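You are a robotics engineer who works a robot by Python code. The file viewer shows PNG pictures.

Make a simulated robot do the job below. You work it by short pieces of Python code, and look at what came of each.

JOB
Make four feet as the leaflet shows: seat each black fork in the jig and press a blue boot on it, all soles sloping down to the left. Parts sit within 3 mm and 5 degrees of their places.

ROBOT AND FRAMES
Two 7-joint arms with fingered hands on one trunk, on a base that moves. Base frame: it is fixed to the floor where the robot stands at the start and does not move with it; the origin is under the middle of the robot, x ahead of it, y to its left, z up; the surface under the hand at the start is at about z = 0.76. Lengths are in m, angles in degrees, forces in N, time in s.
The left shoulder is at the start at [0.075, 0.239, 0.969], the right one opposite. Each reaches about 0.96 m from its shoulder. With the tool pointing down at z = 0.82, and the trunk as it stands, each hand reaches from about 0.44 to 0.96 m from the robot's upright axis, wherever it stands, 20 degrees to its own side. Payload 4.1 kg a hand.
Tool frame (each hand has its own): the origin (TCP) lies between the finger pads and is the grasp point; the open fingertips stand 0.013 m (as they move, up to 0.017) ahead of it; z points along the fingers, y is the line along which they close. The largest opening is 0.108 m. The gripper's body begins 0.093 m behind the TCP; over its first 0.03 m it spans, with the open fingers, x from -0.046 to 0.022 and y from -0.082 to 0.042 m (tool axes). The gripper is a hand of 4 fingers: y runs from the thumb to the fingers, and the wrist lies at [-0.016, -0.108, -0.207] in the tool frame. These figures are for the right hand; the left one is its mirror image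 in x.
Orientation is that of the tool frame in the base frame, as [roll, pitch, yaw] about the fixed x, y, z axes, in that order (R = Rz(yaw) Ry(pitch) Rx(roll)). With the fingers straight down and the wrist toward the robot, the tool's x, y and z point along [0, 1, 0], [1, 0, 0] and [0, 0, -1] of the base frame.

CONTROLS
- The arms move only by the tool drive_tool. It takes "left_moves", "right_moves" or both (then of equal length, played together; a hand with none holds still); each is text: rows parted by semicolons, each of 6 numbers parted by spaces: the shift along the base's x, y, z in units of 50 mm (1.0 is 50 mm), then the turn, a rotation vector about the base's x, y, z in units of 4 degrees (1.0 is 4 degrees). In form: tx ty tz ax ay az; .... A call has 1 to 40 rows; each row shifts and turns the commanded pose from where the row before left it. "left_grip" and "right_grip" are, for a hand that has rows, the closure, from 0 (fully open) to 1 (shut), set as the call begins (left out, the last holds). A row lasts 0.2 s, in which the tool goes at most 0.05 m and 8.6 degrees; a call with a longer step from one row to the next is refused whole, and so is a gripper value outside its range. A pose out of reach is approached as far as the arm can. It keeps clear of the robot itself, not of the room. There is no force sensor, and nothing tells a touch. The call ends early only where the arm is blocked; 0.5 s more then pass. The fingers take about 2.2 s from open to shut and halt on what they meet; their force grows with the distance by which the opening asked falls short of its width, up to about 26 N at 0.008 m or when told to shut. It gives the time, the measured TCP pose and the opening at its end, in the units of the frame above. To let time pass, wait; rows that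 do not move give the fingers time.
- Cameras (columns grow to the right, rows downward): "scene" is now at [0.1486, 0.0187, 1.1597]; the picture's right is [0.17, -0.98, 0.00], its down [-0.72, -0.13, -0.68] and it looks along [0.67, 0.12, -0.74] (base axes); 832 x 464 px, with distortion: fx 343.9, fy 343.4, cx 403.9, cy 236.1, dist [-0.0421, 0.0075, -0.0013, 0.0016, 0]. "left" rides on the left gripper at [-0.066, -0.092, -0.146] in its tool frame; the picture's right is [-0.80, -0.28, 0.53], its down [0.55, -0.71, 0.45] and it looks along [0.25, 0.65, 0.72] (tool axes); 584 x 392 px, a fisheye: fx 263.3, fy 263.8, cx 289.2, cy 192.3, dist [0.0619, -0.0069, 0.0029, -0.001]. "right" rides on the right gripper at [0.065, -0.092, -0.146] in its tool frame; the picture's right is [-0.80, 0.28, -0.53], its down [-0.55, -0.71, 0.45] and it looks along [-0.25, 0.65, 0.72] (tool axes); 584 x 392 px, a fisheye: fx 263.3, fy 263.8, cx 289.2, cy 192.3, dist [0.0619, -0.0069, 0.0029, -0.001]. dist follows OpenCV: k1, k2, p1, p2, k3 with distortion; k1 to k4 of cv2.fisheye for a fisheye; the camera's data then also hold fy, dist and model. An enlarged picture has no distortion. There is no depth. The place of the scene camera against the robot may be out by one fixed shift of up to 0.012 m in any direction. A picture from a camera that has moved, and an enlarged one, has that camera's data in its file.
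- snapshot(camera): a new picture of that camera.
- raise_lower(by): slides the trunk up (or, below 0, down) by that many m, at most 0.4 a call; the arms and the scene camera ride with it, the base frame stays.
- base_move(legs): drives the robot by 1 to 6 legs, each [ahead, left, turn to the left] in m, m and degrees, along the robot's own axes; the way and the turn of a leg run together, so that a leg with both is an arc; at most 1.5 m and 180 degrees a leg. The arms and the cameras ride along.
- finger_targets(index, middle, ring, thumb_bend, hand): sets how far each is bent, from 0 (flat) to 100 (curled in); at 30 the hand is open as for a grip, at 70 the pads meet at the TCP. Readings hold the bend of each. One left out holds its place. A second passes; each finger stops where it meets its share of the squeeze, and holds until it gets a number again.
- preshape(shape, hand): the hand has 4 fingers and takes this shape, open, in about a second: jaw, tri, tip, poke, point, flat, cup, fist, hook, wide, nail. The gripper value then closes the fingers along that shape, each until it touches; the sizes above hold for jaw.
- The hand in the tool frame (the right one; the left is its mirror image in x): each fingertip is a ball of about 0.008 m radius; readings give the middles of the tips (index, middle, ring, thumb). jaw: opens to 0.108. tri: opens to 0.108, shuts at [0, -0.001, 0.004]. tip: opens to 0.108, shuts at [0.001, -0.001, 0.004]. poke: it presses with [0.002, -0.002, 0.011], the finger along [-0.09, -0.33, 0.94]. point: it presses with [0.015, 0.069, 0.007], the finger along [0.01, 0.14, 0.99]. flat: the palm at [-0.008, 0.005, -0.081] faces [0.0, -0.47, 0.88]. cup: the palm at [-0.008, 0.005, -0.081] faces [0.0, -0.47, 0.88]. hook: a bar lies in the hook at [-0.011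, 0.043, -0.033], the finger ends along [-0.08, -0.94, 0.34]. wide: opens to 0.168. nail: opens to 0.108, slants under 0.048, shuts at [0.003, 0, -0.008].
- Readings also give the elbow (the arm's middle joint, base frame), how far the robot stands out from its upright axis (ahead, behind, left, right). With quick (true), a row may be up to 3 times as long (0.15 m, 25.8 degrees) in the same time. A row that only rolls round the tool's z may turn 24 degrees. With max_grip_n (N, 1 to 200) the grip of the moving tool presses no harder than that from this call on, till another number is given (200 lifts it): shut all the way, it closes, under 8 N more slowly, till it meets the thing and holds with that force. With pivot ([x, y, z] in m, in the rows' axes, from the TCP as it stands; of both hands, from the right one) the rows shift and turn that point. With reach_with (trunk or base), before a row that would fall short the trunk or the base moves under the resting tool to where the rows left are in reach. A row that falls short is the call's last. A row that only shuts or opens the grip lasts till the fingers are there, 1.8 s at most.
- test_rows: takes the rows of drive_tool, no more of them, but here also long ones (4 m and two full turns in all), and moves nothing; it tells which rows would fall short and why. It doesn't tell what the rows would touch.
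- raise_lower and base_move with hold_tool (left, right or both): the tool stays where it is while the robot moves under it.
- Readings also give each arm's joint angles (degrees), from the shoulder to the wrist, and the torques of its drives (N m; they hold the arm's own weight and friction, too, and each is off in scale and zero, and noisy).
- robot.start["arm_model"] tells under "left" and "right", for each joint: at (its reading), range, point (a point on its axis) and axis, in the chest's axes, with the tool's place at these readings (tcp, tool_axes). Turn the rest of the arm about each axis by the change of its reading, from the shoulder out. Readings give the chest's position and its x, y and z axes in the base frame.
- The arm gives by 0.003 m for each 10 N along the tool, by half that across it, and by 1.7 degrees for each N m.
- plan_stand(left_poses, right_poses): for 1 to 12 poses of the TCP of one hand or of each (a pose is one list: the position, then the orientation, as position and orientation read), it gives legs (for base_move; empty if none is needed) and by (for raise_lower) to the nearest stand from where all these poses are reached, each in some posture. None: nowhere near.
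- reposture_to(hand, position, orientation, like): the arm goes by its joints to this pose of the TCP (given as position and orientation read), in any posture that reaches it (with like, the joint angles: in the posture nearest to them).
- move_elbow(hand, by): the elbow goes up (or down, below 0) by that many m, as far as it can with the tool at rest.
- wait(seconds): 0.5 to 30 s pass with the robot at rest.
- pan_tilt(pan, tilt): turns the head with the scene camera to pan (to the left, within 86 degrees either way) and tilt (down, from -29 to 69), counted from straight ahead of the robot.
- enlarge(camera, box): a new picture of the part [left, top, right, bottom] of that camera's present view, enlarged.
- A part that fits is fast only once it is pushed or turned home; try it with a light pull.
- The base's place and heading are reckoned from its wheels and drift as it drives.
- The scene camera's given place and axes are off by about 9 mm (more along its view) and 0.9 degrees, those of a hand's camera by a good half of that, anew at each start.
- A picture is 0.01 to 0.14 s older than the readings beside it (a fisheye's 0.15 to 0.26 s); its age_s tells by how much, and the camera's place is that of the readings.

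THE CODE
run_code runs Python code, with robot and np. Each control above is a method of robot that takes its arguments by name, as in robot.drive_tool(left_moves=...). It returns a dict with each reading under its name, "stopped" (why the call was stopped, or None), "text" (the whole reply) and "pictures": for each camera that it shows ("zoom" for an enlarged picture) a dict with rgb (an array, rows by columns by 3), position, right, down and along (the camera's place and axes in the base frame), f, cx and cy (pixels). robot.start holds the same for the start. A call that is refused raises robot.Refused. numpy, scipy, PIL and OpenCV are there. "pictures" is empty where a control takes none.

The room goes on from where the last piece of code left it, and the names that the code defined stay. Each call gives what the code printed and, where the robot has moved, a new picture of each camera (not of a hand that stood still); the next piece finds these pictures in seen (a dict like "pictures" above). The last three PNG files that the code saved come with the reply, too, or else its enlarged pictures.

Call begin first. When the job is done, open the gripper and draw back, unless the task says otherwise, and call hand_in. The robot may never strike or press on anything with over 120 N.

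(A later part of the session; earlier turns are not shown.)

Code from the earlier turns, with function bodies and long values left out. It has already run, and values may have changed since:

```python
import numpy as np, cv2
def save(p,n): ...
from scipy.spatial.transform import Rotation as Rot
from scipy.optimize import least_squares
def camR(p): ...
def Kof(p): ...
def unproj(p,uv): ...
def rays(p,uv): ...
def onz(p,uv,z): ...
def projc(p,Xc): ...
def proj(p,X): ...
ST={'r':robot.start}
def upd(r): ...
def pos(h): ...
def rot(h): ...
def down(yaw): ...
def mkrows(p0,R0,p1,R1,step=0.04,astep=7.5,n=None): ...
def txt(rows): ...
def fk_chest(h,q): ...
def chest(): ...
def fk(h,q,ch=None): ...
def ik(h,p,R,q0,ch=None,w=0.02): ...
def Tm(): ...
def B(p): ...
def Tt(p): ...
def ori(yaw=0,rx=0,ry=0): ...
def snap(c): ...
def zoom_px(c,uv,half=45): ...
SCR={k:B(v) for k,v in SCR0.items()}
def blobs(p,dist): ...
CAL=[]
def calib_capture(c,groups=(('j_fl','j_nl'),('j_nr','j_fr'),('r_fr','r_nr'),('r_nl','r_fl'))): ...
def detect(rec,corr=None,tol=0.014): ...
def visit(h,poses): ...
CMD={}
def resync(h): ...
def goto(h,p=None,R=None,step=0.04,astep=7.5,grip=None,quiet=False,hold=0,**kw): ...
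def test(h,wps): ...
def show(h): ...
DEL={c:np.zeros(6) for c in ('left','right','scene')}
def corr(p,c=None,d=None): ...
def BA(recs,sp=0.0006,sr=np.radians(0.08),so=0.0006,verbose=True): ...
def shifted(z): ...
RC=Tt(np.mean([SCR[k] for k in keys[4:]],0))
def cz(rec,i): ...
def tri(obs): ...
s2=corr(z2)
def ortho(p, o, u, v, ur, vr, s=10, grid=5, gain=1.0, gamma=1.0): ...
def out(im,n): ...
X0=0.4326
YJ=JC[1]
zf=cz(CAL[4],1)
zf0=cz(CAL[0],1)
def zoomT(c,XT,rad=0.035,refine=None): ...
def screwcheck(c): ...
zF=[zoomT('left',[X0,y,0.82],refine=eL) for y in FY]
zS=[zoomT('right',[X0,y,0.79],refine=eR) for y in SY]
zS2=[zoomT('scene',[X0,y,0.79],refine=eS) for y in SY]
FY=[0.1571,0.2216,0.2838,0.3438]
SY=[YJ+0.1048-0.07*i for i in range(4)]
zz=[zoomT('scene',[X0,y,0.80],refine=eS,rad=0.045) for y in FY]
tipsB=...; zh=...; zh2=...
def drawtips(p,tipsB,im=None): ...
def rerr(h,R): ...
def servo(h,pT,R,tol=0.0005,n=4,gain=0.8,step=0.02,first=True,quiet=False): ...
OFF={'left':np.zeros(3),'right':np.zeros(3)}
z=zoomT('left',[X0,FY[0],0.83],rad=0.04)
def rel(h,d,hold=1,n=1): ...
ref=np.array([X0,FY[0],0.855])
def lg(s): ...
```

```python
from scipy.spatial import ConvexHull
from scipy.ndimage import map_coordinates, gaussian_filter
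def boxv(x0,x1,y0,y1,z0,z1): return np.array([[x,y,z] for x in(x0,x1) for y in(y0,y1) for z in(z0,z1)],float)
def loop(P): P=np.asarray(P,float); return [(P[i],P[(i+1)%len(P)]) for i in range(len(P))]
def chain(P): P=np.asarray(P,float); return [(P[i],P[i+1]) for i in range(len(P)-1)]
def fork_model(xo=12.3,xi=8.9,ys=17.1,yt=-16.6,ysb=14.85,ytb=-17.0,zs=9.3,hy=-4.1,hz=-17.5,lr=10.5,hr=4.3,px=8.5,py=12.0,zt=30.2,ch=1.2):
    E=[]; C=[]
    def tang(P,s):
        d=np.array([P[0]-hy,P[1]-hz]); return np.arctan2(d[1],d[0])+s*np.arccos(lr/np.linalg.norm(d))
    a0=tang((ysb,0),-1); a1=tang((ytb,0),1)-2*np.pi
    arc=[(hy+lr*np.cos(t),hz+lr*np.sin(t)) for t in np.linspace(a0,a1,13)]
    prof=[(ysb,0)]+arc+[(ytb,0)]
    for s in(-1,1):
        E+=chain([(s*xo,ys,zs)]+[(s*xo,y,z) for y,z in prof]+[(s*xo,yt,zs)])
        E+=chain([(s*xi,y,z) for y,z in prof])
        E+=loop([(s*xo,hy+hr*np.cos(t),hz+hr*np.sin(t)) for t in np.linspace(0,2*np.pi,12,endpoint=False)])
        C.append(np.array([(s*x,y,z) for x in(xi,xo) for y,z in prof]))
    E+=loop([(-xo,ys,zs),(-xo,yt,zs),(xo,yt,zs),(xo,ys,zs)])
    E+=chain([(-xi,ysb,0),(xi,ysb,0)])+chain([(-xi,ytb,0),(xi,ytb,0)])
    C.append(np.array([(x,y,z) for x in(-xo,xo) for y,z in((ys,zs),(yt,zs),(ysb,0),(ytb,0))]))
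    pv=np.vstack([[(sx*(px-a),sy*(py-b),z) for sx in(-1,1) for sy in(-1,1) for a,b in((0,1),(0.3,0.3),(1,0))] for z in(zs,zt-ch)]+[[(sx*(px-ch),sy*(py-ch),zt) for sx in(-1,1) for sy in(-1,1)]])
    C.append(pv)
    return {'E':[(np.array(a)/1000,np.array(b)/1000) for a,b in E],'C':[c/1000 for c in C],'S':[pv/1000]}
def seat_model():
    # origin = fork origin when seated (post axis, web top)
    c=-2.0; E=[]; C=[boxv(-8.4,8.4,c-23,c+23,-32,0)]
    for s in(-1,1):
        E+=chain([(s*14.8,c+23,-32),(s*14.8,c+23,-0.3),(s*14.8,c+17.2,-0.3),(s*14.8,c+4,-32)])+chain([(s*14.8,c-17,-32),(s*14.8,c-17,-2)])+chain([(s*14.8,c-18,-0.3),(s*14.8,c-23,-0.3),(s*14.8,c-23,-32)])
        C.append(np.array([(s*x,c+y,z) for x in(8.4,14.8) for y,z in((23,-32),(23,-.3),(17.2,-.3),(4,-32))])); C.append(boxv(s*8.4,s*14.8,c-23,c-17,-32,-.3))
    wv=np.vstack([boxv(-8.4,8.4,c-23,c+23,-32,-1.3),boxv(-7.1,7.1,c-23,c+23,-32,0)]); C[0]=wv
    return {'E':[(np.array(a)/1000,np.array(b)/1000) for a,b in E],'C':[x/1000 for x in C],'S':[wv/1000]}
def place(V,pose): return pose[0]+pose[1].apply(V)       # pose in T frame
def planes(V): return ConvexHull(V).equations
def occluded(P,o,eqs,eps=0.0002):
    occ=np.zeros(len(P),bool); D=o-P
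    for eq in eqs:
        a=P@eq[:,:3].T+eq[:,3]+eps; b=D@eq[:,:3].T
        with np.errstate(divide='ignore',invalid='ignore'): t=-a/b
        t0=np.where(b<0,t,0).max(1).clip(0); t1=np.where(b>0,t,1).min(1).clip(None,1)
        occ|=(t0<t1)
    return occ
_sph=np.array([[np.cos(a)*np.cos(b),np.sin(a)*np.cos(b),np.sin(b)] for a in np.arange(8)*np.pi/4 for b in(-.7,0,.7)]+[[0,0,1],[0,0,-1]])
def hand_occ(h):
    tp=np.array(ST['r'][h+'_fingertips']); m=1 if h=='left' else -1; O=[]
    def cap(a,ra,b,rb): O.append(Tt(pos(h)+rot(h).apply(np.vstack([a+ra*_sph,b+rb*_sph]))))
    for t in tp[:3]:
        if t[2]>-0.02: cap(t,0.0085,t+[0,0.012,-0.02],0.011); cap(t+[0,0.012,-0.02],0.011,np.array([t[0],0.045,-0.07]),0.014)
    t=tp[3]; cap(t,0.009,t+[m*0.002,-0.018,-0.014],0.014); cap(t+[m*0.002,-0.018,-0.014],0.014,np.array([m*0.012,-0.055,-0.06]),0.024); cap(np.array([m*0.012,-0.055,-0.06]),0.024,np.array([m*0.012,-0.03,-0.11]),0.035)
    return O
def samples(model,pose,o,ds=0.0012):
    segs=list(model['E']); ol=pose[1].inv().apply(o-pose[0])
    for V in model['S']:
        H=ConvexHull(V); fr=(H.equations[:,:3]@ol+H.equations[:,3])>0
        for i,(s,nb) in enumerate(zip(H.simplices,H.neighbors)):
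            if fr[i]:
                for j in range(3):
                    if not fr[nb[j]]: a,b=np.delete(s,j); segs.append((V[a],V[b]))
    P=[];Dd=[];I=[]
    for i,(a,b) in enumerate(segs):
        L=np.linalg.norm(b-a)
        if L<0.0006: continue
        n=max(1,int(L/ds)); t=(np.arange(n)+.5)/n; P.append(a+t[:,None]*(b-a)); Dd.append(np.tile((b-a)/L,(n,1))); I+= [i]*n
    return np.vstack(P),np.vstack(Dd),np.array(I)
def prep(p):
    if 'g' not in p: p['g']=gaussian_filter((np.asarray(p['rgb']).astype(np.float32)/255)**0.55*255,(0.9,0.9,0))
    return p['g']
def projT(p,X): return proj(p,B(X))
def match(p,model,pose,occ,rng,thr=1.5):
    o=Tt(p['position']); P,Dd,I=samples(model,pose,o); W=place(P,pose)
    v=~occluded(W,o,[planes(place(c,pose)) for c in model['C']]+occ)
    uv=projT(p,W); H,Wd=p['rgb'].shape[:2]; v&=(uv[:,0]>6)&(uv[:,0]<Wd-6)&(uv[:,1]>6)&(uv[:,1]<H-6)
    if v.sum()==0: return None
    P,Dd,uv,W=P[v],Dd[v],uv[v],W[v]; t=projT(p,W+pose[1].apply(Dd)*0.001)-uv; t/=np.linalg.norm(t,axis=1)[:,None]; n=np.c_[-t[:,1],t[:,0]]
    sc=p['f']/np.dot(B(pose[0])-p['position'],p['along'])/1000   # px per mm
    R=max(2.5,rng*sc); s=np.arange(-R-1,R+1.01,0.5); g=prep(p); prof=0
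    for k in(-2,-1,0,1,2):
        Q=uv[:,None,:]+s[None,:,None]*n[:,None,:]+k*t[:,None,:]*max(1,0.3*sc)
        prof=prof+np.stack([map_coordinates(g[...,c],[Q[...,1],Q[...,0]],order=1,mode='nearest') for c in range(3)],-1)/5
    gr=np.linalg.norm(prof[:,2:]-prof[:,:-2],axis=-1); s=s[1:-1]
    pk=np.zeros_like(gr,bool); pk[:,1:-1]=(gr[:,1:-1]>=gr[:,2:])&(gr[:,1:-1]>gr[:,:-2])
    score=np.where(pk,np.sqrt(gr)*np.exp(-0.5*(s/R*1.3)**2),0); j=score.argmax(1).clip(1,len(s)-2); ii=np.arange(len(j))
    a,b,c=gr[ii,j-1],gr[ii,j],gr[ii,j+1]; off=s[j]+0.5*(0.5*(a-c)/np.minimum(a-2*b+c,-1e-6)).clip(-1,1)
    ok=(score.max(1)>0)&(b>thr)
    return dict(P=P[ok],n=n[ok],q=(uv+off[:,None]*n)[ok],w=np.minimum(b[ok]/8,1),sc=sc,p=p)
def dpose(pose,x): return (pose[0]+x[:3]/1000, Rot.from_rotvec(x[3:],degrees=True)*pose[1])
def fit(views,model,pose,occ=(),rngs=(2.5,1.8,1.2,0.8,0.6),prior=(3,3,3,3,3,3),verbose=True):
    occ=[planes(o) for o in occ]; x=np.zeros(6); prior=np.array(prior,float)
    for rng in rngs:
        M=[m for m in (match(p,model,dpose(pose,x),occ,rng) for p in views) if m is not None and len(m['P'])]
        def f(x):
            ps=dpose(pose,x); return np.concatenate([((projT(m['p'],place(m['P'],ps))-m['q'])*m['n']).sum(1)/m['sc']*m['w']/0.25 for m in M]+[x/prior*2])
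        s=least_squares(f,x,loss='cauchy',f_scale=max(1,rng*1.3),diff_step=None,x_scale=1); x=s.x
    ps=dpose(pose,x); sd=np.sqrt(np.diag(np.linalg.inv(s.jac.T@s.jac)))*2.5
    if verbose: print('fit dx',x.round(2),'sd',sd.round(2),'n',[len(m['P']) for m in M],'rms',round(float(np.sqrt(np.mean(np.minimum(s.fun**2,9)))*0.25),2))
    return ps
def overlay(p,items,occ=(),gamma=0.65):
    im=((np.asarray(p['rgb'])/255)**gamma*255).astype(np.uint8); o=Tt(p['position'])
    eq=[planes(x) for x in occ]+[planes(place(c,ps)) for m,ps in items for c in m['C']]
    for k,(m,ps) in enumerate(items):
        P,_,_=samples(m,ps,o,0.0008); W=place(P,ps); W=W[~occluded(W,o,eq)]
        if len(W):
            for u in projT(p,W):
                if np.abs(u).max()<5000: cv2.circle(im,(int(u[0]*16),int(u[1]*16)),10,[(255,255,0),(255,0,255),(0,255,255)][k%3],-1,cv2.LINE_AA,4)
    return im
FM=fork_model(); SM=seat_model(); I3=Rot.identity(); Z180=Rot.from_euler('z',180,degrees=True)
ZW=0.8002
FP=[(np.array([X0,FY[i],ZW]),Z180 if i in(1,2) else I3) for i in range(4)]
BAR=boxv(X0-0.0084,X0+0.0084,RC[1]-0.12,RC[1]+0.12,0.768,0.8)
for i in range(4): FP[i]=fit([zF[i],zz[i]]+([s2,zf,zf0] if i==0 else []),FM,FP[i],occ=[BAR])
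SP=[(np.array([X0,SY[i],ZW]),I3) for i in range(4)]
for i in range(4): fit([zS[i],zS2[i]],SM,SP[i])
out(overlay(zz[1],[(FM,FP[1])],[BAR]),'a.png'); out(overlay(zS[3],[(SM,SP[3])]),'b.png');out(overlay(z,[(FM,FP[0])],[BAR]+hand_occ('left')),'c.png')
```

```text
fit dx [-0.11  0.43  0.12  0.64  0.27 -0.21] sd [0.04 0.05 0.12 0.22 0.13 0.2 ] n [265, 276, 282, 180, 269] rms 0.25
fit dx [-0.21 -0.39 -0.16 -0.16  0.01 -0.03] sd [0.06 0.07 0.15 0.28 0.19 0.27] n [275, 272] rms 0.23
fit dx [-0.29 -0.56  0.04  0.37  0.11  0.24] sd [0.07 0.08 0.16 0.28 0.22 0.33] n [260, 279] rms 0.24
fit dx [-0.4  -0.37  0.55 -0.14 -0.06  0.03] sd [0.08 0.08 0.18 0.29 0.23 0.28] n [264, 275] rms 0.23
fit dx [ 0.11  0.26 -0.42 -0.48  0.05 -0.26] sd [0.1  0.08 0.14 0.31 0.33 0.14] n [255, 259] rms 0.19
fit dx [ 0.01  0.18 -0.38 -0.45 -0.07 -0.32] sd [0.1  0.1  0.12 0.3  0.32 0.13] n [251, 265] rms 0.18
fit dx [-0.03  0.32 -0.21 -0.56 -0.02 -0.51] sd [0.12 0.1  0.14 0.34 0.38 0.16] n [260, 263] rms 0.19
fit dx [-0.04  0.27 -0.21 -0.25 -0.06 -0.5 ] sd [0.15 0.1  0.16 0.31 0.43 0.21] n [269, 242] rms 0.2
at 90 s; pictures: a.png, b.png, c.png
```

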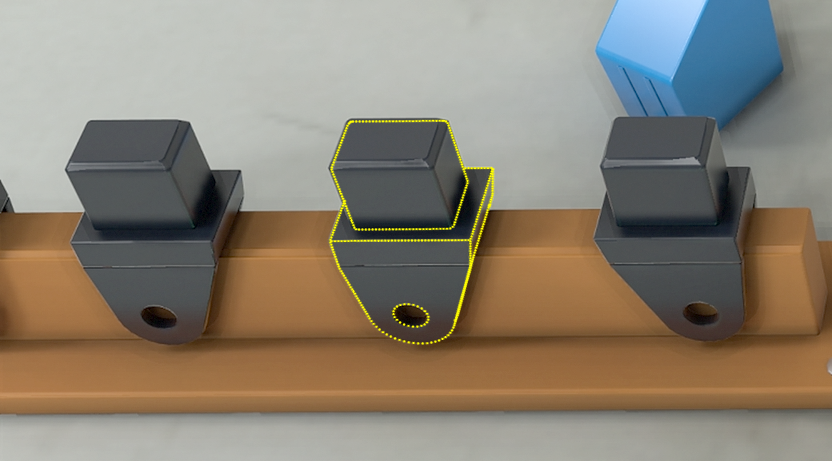

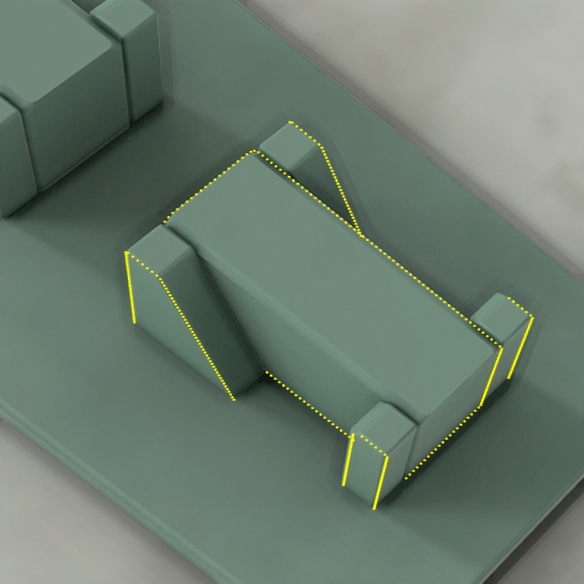

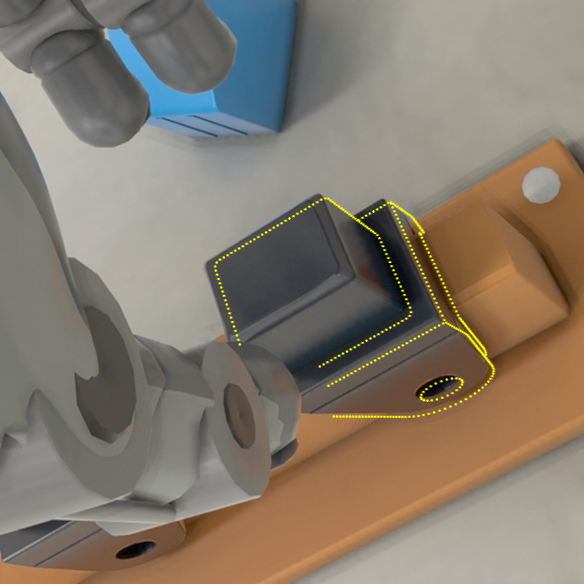

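```python
def servo(h,pT,R,tol=0.0008,n=4,gain=0.5,step=0.015,first=True,quiet=False):
    pB=B(pT)
    if first: goto(h,pB+OFF[h],R,step=step,quiet=True,hold=1)
    for i in range(n):
        e=pB-pos(h); er=(R*rot(h).inv()).as_rotvec()
        if np.abs(Tt(e)).max()<tol and np.degrees(np.abs(er)).max()<0.5: break
        goto(h,CMD[h][0]+gain*e,Rot.from_rotvec(0.5*er)*CMD[h][1],quiet=True,hold=1)
    OFF[h]=CMD[h][0]-pB
    if not quiet: print(h,'at',Tt(pos(h)),'err',(Tt(pos(h)-pB)*1000).round(1),rerr(h,R).round(2),'off',(Tt(OFF[h])*1000).round(1),'w',ST['r'][h+'_width'],'J',ST['r'][h+'_joint angles'])
SY=[YJ+0.105-0.07*i for i in range(4)]; ZW=0.800; SP=[(np.array([X0,SY[i],ZW]),I3) for i in range(4)]
OFF['left']=B([0.0003,-0.0012,-0.0015])
servo('left',[FP[0][0][0],FP[0][0][1]-0.0004,0.824],ori())
def handfix(h,model,pose,occ=(),rad=0.04):
    # where the hand really is, from a part whose place is known
    z=zoomT(h,pose[0]+[0,0,0.008],rad=rad)
    ps=fit([z],model,pose,list(occ)+hand_occ(h),prior=(1,1,0.5,0.15,0.15,0.15))
    return z,Tt(pos(h))-(ps[0]-pose[0]),ps
z,ph,ps=handfix('left',FM,FP[0],[BAR]); print((ph-FP[0][0])*1000)
out(overlay(z,[(FM,ps)],[BAR]+hand_occ('left')),'a.png')
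```

```text
left at [0.4323 0.1574 0.8245] err [-0.2  0.2  0.5] [0.1  0.1  0.15] off [ 0.3 -1.2 -3.1] w 0.0427 J [79.6, 64.0, -92.1, 134.2, 40.0, -73.9, 100.5]
fit dx [-1.46  0.2   0.9  -0.02 -0.44 -0.03] sd [0.49 0.32 0.93 0.19 0.43 0.22] n [255] rms 0.24
[ 1.2686 -0.3803 23.2773]
at 93 s; pictures: scene, left, a.png
```

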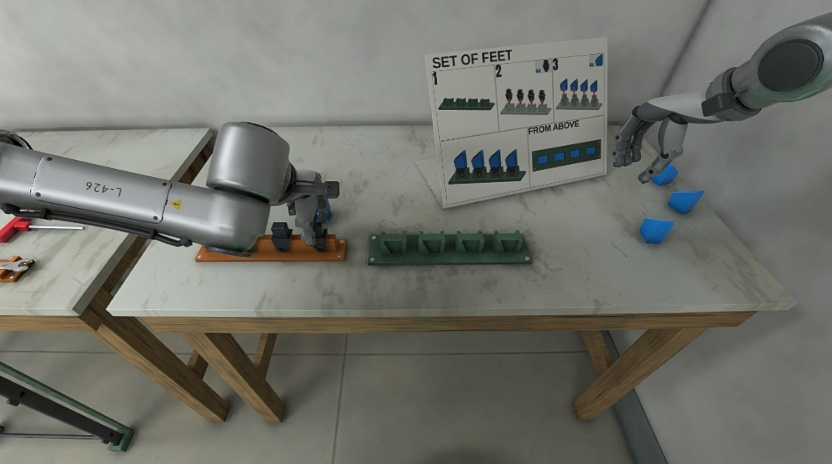

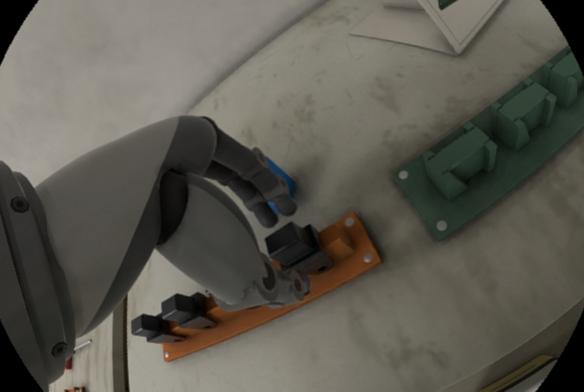

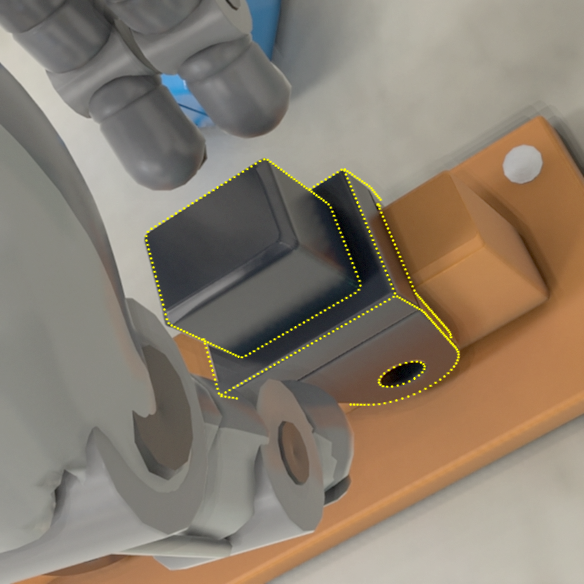

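```python
def fingers(h):
    r=ST['r']; print(h,'w',r[h+'_width'],'bend',r[h+'_bend'],'tips',(np.array(r[h+'_fingertips'])*1000).round(1).tolist())
r=goto('left',grip=0.76,quiet=True)
r=goto('left',grip=1.0,max_grip_n=15,quiet=True,hold=2); fingers('left'); show('left')
zl=zoomT('left',FP[0][0]+[0,0,0.005],rad=0.04); zs=zoomT('scene',FP[0][0]+[0,0,0.005],rad=0.045)
ps=fit([zl,zs],FM,FP[0],[BAR]+hand_occ('left'))
out(overlay(zl,[(FM,ps)],[BAR]+hand_occ('left')),'a.png');out(overlay(zs,[(FM,ps)],[BAR]+hand_occ('left')),'b.png')
```

```text
left w 0.0127 bend [65.0, 66.0, 100.0, 65.0] tips [[-8.9, 12.1, 5.4], [10.1, 14.0, 3.4], [27.0, -7.0, -69.4], [-0.1, -14.5, 3.4]]
left t 95.8 T [0.4322 0.1571 0.8248] rxyz [0.1  0.   0.15] err [-0.5  1.1  3.9] w 0.0127 J [79.7, 64.0, -92.1, 134.2, 40.1, -73.9, 100.6] elbT [0.23 0.49 1.11]
fit dx [-2.47 -0.62  1.81  0.88 -0.51  0.47] sd [0.37 0.16 0.52 0.39 0.43 0.49] n [186, 189] rms 0.25
at 96 s; pictures: scene, left, a.png, b.png
```

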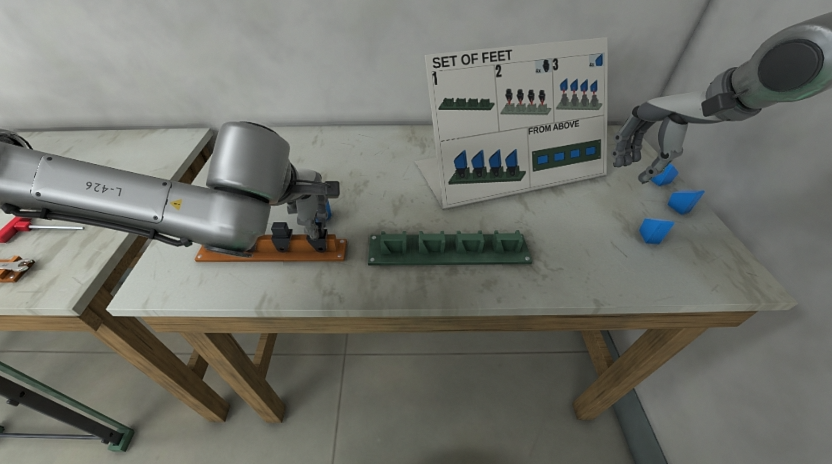

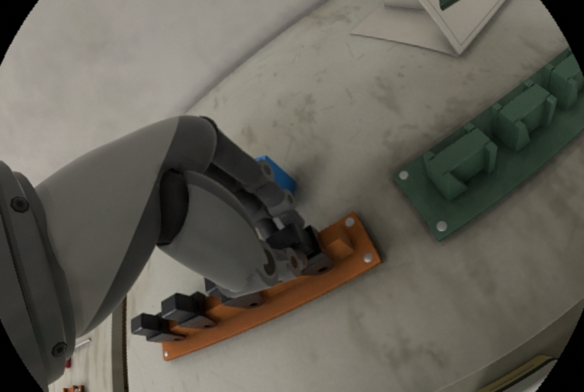

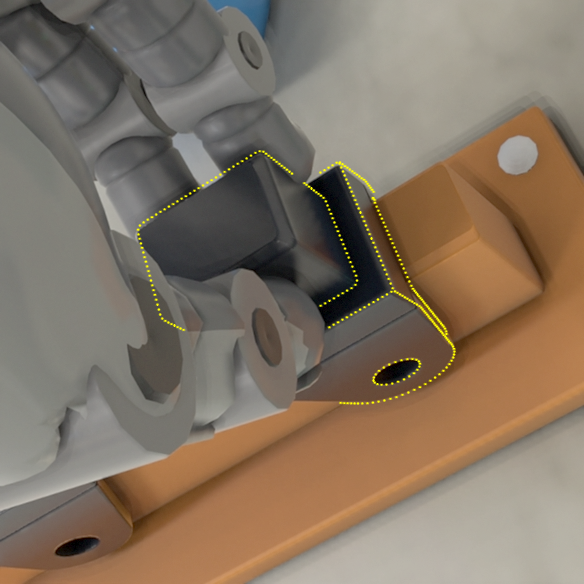

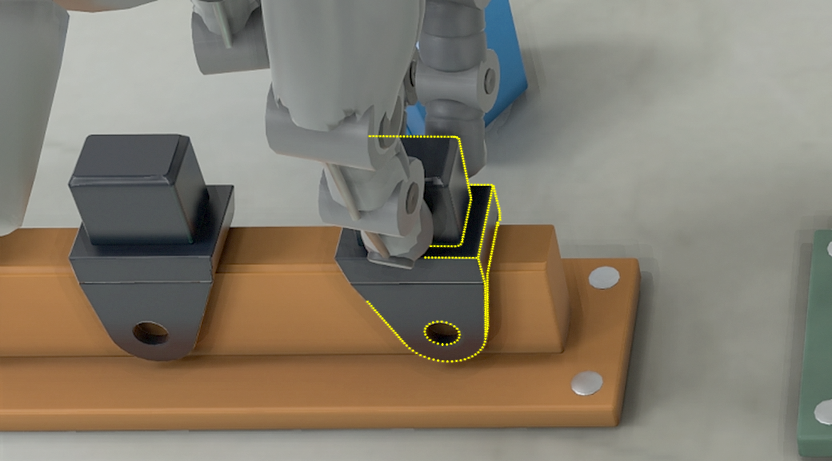

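```python
goto('left',CMD['left'][0]+[0,0,0.05],step=0.006,hold=1); fingers('left')
goto('left',B([X0,SY[3],0.875])+OFF['left'],step=0.03,hold=1)
servo('left',[X0,SY[3],0.862],ori()); fingers('left')
def refine(c,groups=(('j_fl','j_nl'),('j_nr','j_fr'),('r_fr','r_nr')),verbose=False):
    rec=calib_capture(c,groups); CAL.pop(); ob=detect(rec,corr=corr,tol=0.004)
    sp,sr,so=(0.0006,np.radians(0.08),0.0004)
    def f(e):
        q=corr(rec['snap'],c,DEL[c]+e); R=camR(q); o=[]
        for k,d in ob.items():
            v=(SCR[k]-q['position'])@R; o.append((v/np.linalg.norm(v)-d)/so)
        return np.concatenate(o+[e/np.r_[[sr]*3,[sp]*3]])
    s=least_squares(f,np.zeros(6),x_scale=0.001,loss='soft_l1',f_scale=2); e=s.x
    if verbose: print(c,list(ob),np.degrees(e[:3]).round(2),(e[3:]*1000).round(1),'res',np.abs(s.fun[:-6]).max().round(1) if ob else None)
    return e
def views(XT,cams=('left','right','scene'),rad=0.042,verbose=True):
    V={}
    for c in cams:
        e=refine(c,verbose=verbose); V[c]=zoomT(c,XT,rad=rad,refine=e)
    return V
def toolT(h): return Tt(pos(h)), Tm().inv()*rot(h)
def held(h,G): p,R=toolT(h); return (p+R.apply(G[0]),R*G[1])
def ingrip(h,ps): p,R=toolT(h); return (R.inv().apply(ps[0]-p),R.inv()*ps[1])
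def prel(ps,tgt): return ((ps[0]-tgt[0])*1000).round(2),(ps[1]*tgt[1].inv()).as_rotvec(degrees=True).round(2)
def seatocc(ids=range(4)): return [place(c,SP[i]) for i in ids for c in SM['C']]
def sheet(V,items,occ,name='a.png'):
    ims=[overlay(p,items,occ) for p in V.values()]
    ims=[im if im.shape[0]==584 else cv2.resize(im[:,186:647],(584,584),interpolation=cv2.INTER_CUBIC) for im in ims]
    out(np.hstack(ims),name)
G=(np.array([0.0004,-0.0007,0.0238]),down(0).inv())
ps=held('left',G); V=views(ps[0]+[0,0,-0.008]); oc=hand_occ('left')+seatocc()
ps=fit(list(V.values()),FM,ps,oc); print('rel seat',prel(ps,SP[3])); sheet(V,[(FM,ps),(SM,SP[3])],hand_occ('left'))
```

```text
left t 98.3 T [0.4315 0.1565 0.873 ] rxyz [0.1  0.1  0.15] err [-1.2  0.6  2.1] w 0.0126 J [84.4, 66.4, -88.4, 136.1, 48.2, -75.4, 98.0] elbT [0.22 0.5  1.14]
left w 0.0126 bend [65.0, 66.0, 100.0, 65.0] tips [[-8.9, 12.1, 5.4], [10.7, 12.6, 3.8], [26.8, -4.1, -70.5], [0.4, -14.5, 3.2]]
left t 101.4 T [ 0.4304 -0.1908  0.8725] rxyz [0.2  0.1  0.15] err [-2.5 -1.3  0.6] w 0.0128 J [96.9, 14.5, -86.0, 100.8, 57.7, -87.4, 110.7] elbT [0.32 0.17 1.12]
left at [ 0.4324 -0.187   0.8614] err [-0.2  1.3 -0.6] [ 0.2  -0.3  -0.45] off [ 1.1  0.6 -1.9] w 0.0131 J [95.8, 14.6, -86.9, 101.1, 55.8, -86.7, 110.8]
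left w 0.0131 bend [67.0, 67.0, 100.0, 64.0] tips [[-8.1, 13.0, 3.8], [10.7, 12.6, 3.8], [26.8, -4.1, -70.5], [0.4, -14.5, 3.2]]
left ['j_nr', 'j_fr', 'r_fr', 'r_nr'] [0.01 0.03 0.22] [-0.3  1.2  0.1] res 0.5
right ['j_nr', 'j_fr'] [-0.04  0.05 -0.02] [0.3 0.5 0.3] res 0.4
scene ['j_fl', 'j_nl', 'j_nr', 'r_fr', 'r_nr'] [-0.    0.    0.01] [0.  0.  0.1] res 0.3
fit dx [ 0.15  0.28  0.4  -0.78 -0.48  0.45] sd [0.06 0.05 0.1  0.23 0.2  0.24] n [206, 242, 177] rms 0.18
rel seat (array([-0.59,  2.07, 37.99]), array([-0.58, -0.78, -0.01]))
at 106 s; pictures: scene, left, a.png
```

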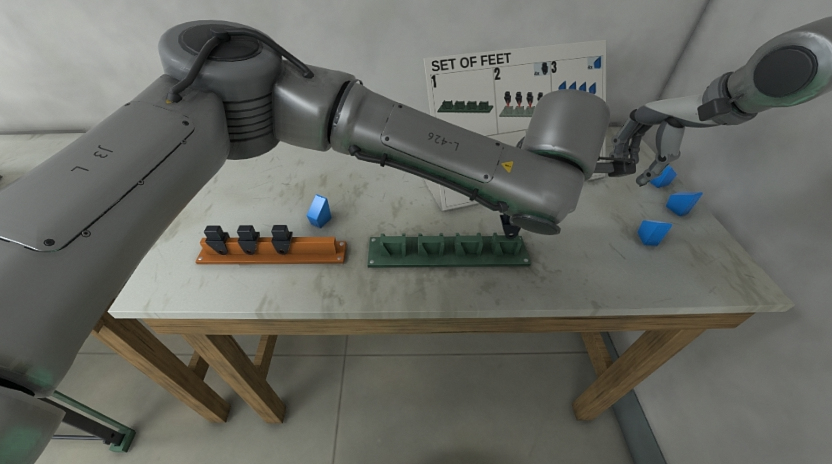

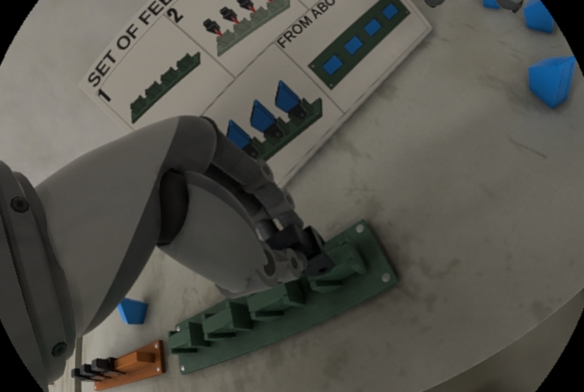

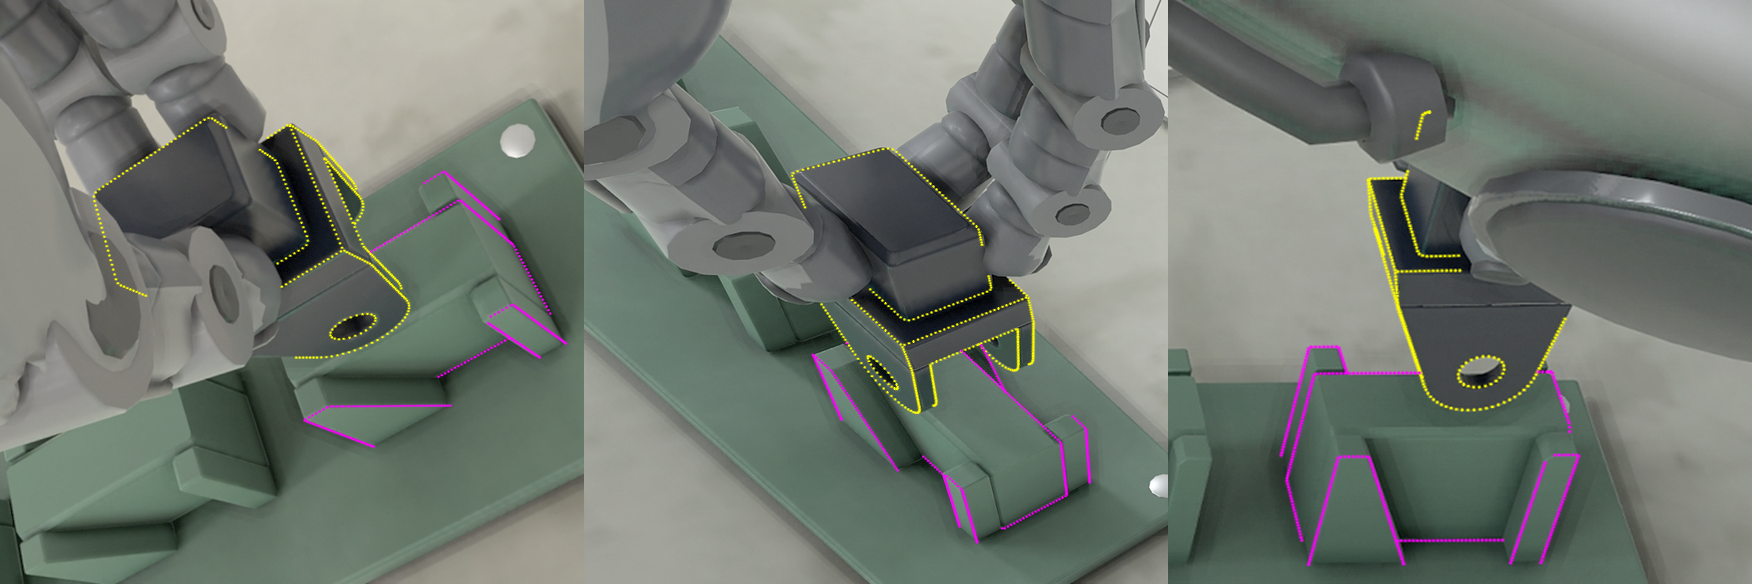

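```python
def align(h,ps,tgt,dz=0,rg=1.0,step=0.005,gain=1.0):
    dR=Rot.from_rotvec(rg*(tgt[1]*ps[1].inv()).as_rotvec()); p,R=toolT(h)
    d=(tgt[0]+[0,0,dz]-ps[0])*[gain,gain,1]; pn=ps[0]+d+dR.apply(p-ps[0])
    goto(h,CMD[h][0]+B(pn-p),Tm()*dR*Tm().inv()*CMD[h][1],step=step,astep=3,quiet=True,hold=1)
def look(h,model,tgt,occ=None,items=(),cams=('left','right','scene'),off=(0,0,-0.008),rad=0.042,name='a.png',**kw):
    global G,V
    ps=held(h,G); V=views(ps[0]+off,cams,rad=rad,verbose=False); ho=hand_occ(h)
    ps=fit(list(V.values()),model,ps,ho+(seatocc() if occ is None else occ),**kw); G=ingrip(h,ps)
    print('rel',prel(ps,tgt),'G',(G[0]*1000).round(1),(down(0)*G[1]).as_rotvec(degrees=True).round(1),'w',ST['r'][h+'_width'],'hand err',(Tt(pos(h)-CMD[h][0])*1000).round(1))
    sheet(V,[(model,ps)]+list(items),ho,name); return ps
G=ingrip('left',ps)
align('left',ps,SP[3],dz=0.031)
ps=look('left',FM,SP[3],items=[(SM,SP[3])])
```

```text
fit dx [ 0.97 -0.93  0.12 -0.09 -0.06 -2.34] sd [0.07 0.06 0.12 0.27 0.2  0.26] n [205, 234, 165] rms 0.19
rel (array([-0.42, -0.77, 30.92]), array([-0.56,  0.07, -2.24])) G [-0.2  0.4 23.3] [-0.9 -0.5 -1.9] w 0.0127 hand err [-2.7  1.1  1.1]
at 107 s; pictures: scene, left, a.png
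```

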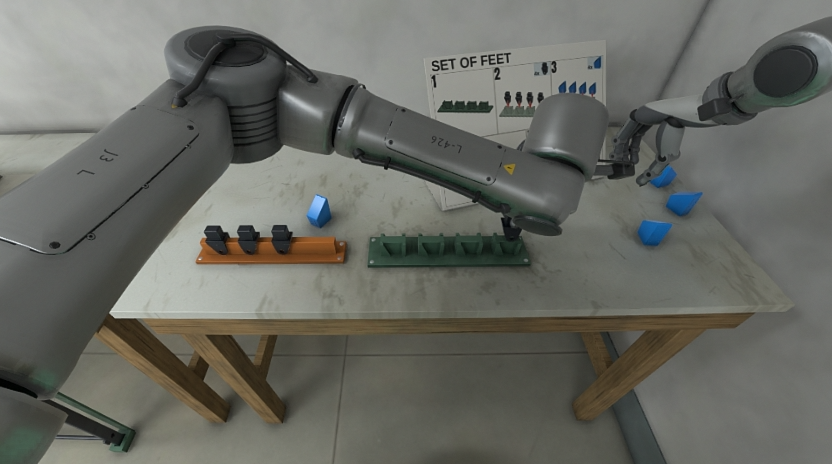

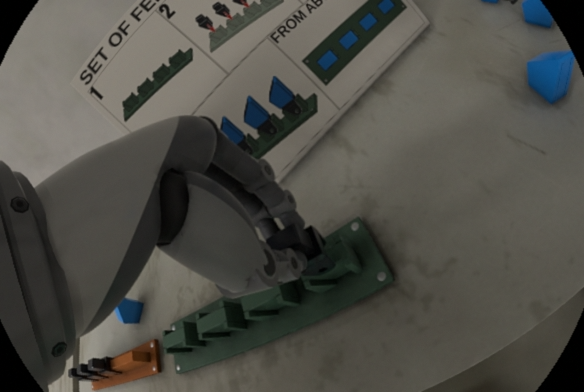

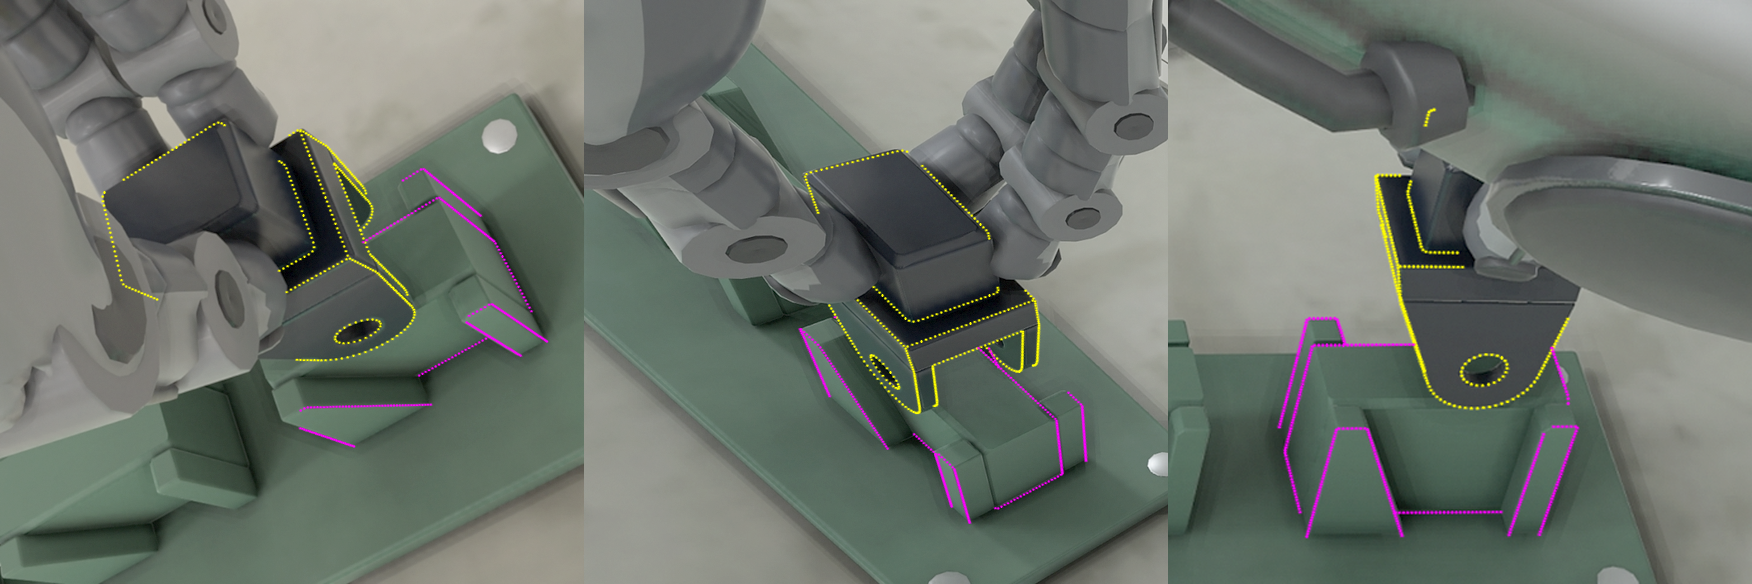

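```python
align('left',ps,SP[3],dz=0.019,rg=0.7,step=0.003)
ps=look('left',FM,SP[3],items=[(SM,SP[3])])
```

```text
fit dx [-0.51  0.12  0.18  0.04  0.52 -0.67] sd [0.09 0.07 0.14 0.31 0.26 0.34] n [201, 214, 171] rms 0.25
rel (array([-0.03,  0.34, 19.3 ]), array([-0.03,  0.7 , -1.41])) G [-0.1 -0.1 23.1] [-0.8 -0.  -2.6] w 0.0127 hand err [-2.1  1.2  1.2]
at 108 s; pictures: scene, left, a.png
```

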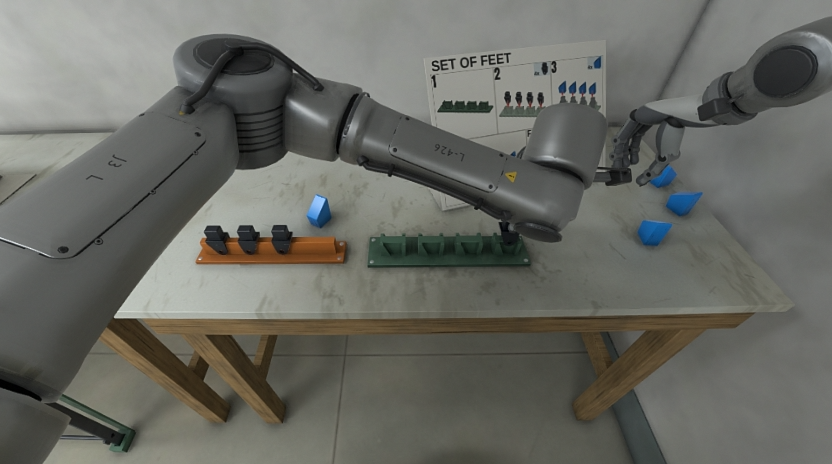

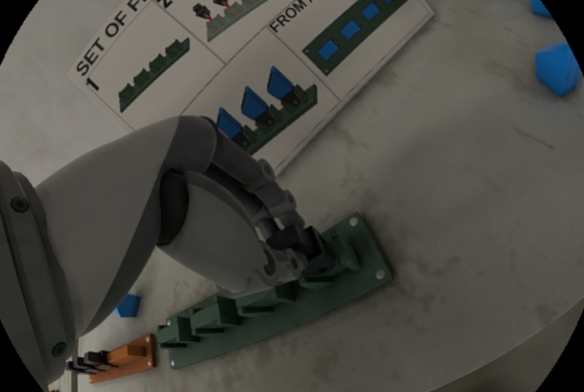

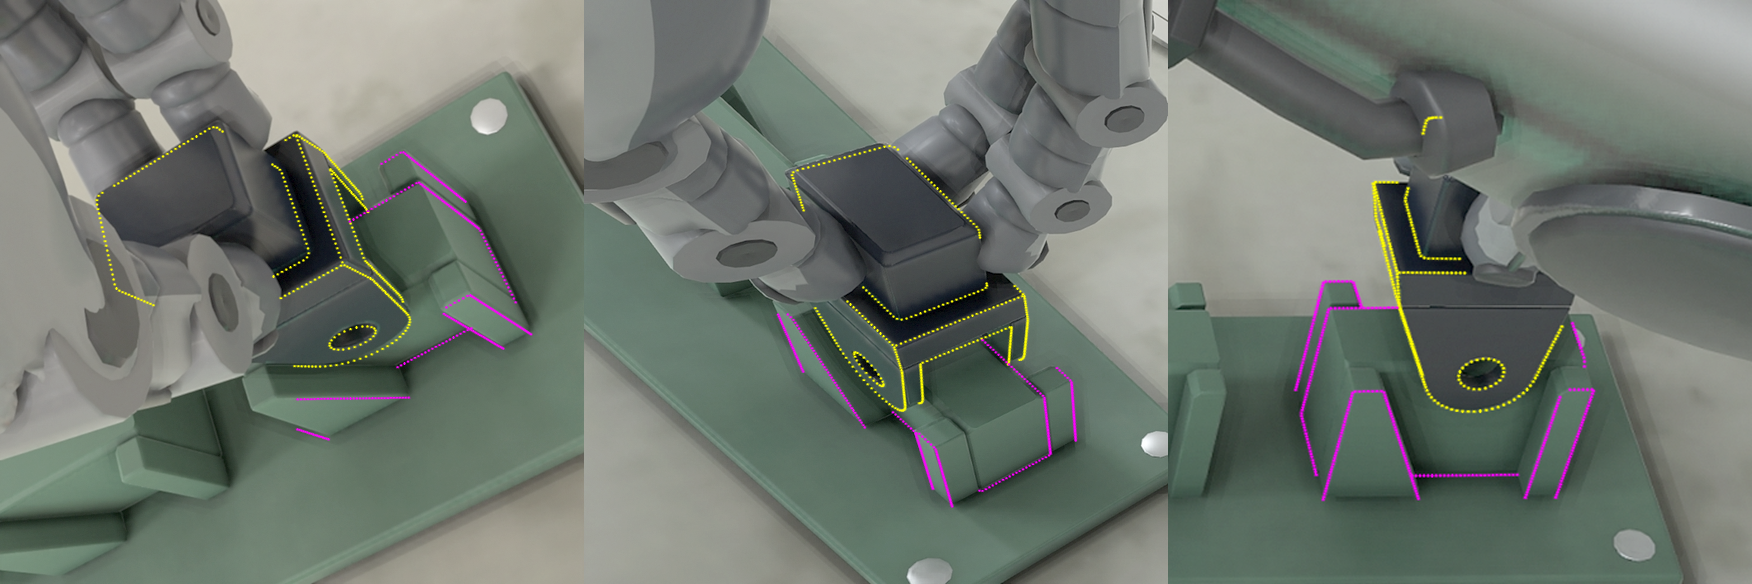

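```python
align('left',ps,SP[3],dz=0.004,rg=0.5,step=0.004)
ps=look('left',FM,SP[3],items=[(SM,SP[3])])
align('left',ps,SP[3],dz=-0.002,rg=0.5,step=0.002)
ps=look('left',FM,SP[3],items=[(SM,SP[3])],name='b.png')
```

```text
fit dx [-1.25  1.21 -1.4   1.02  0.73  0.61] sd [0.09 0.07 0.13 0.34 0.27 0.33] n [181, 182, 169] rms 0.25
rel (array([ 0.43, -0.42,  2.7 ]), array([1.09, 1.24, 0.1 ])) G [ 1.1 -1.3 24.5] [ 0.2  0.7 -2. ] w 0.0127 hand err [-0.4 -0.4  1.3]
fit dx [-0.07 -0.47  0.37 -0.1  -0.47 -0.56] sd [0.09 0.12 0.17 0.45 0.23 0.37] n [166, 151, 133] rms 0.24
rel (array([ 0.19, -0.57, -0.86]), array([ 0.62, -0.25, -0.36])) G [ 0.7 -1.4 24.2] [ 0.1  0.2 -2.5] w 0.0127 hand err [-0.3 -0.6  2.1]
at 111 s; pictures: scene, left, a.png, b.png
```

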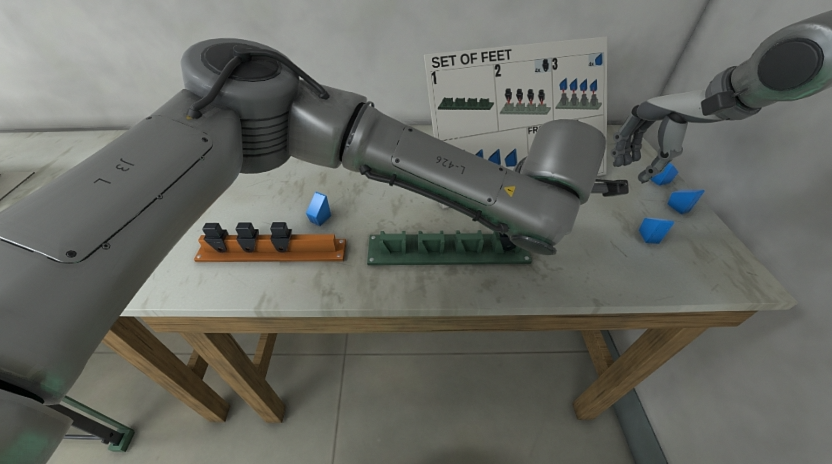

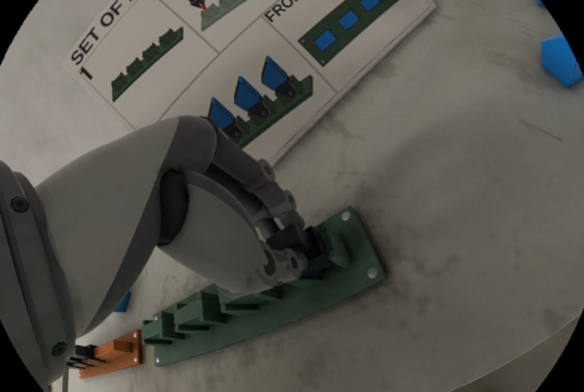

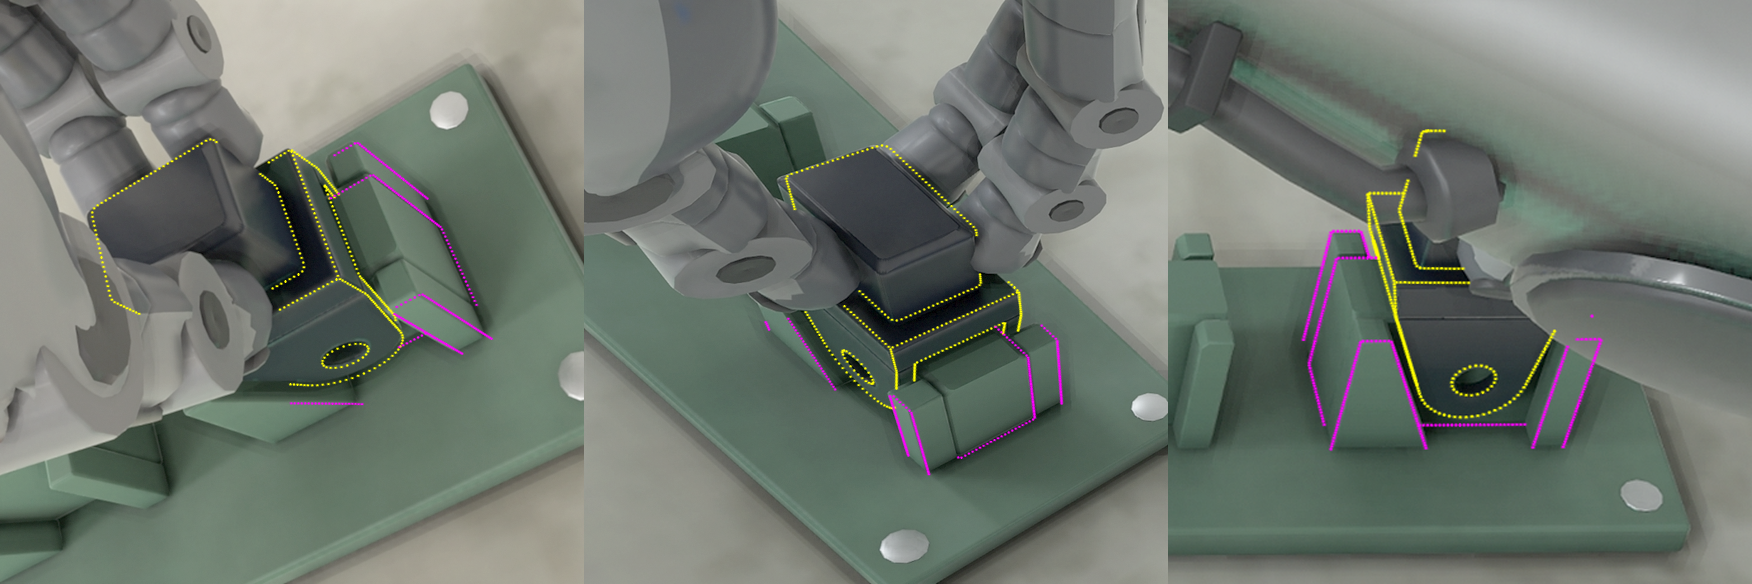

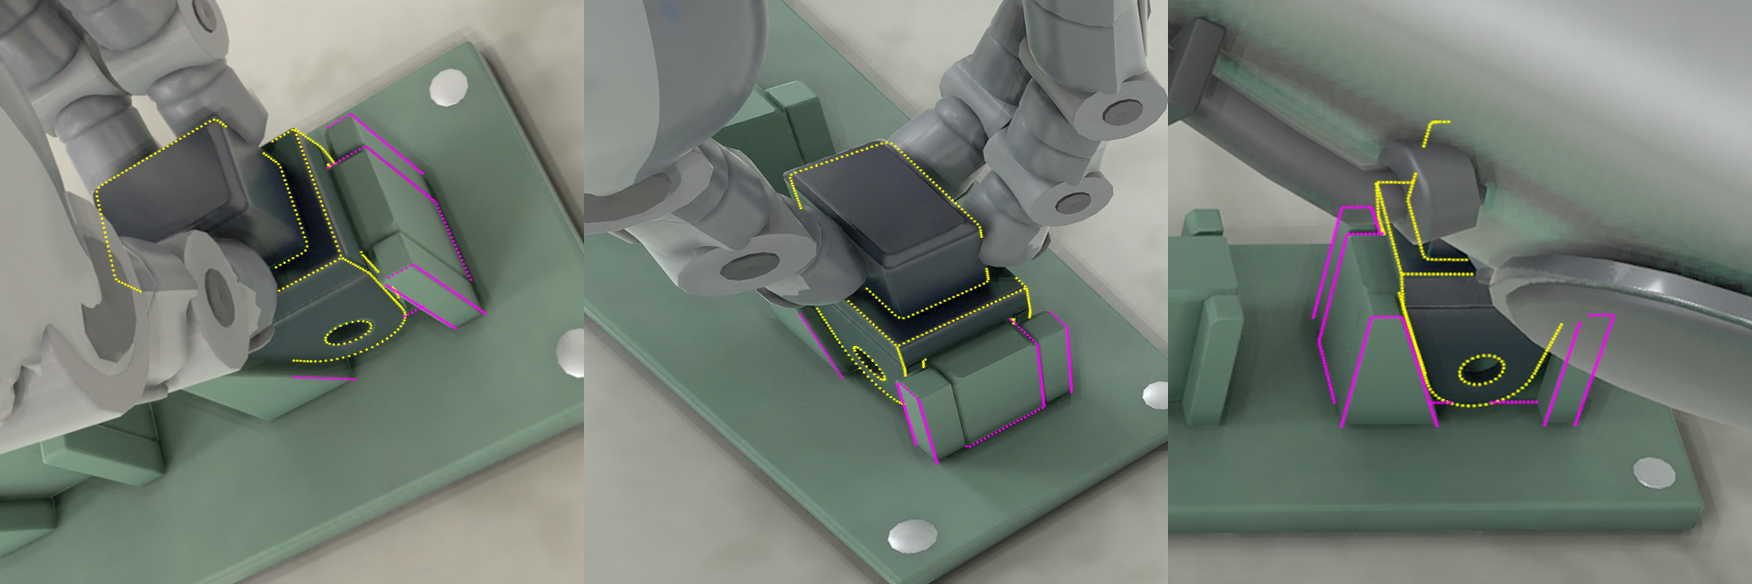

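```python
rel('left',[0,0,-2.5],n=2)
ps=look('left',FM,SP[3],items=[(SM,SP[3])])
rel('left',[0,0,2.5],n=2)
goto('left',grip=0.62,quiet=True,hold=2); fingers('left')
goto('left',CMD['left'][0]+[0,0,0.07],step=0.012,hold=1)
goto('left',B([X0,FY[3]-0.02,0.90]),ori(),step=0.035,hold=1)
V=views(SP[3][0]+[0,0,0.005],('right','scene'),verbose=False)
FS={}
FS[3]=fit(list(V.values()),FM,SP[3],seatocc()); print(prel(FS[3],SP[3])); sheet(V,[(FM,FS[3]),(SM,SP[3])],[],'b.png')
```

```text
fit dx [-0.66 -1.13  1.43 -0.65  0.53  0.02] sd [0.08 0.1  0.16 0.37 0.23 0.35] n [168, 162, 129] rms 0.24
rel (array([-0.04, -0.7 , -0.74]), array([-0.12,  0.17, -0.34])) G [-0.4 -2.  22.7] [-0.5  0.8 -2.5] w 0.0127 hand err [0.1 0.4 3.3]
left w 0.0398 bend [55.0, 55.0, 95.0, 55.0] tips [[-10.0, 29.0, 5.3], [8.7, 27.8, 4.1], [27.5, -8.2, -59.8], [2.1, -28.6, 2.6]]
left t 117.0 T [ 0.4328 -0.1881  0.8917] rxyz [ 0.5  -0.6   2.14] err [-1.4  1.   0.5] w 0.0398 J [99.3, 15.0, -84.3, 100.8, 60.3, -89.7, 111.1] elbT [0.32 0.16 1.14]
left t 121.1 T [0.4299 0.3264 0.9027] rxyz [-0.1   0.1  -0.05] err [-2.7  2.6  2.7] w 0.0399 J [78.9, 91.4, -85.6, 134.9, 54.4, -58.1, 76.0] elbT [0.08 0.59 1.17]
fit dx [-0.08 -0.04 -0.6  -0.33  0.4  -0.36] sd [0.06 0.09 0.14 0.34 0.25 0.28] n [243, 264] rms 0.23
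(array([-0.08, -0.04, -0.6 ]), array([-0.33,  0.4 , -0.36]))
at 121 s; pictures: scene, left, a.png, b.png
```

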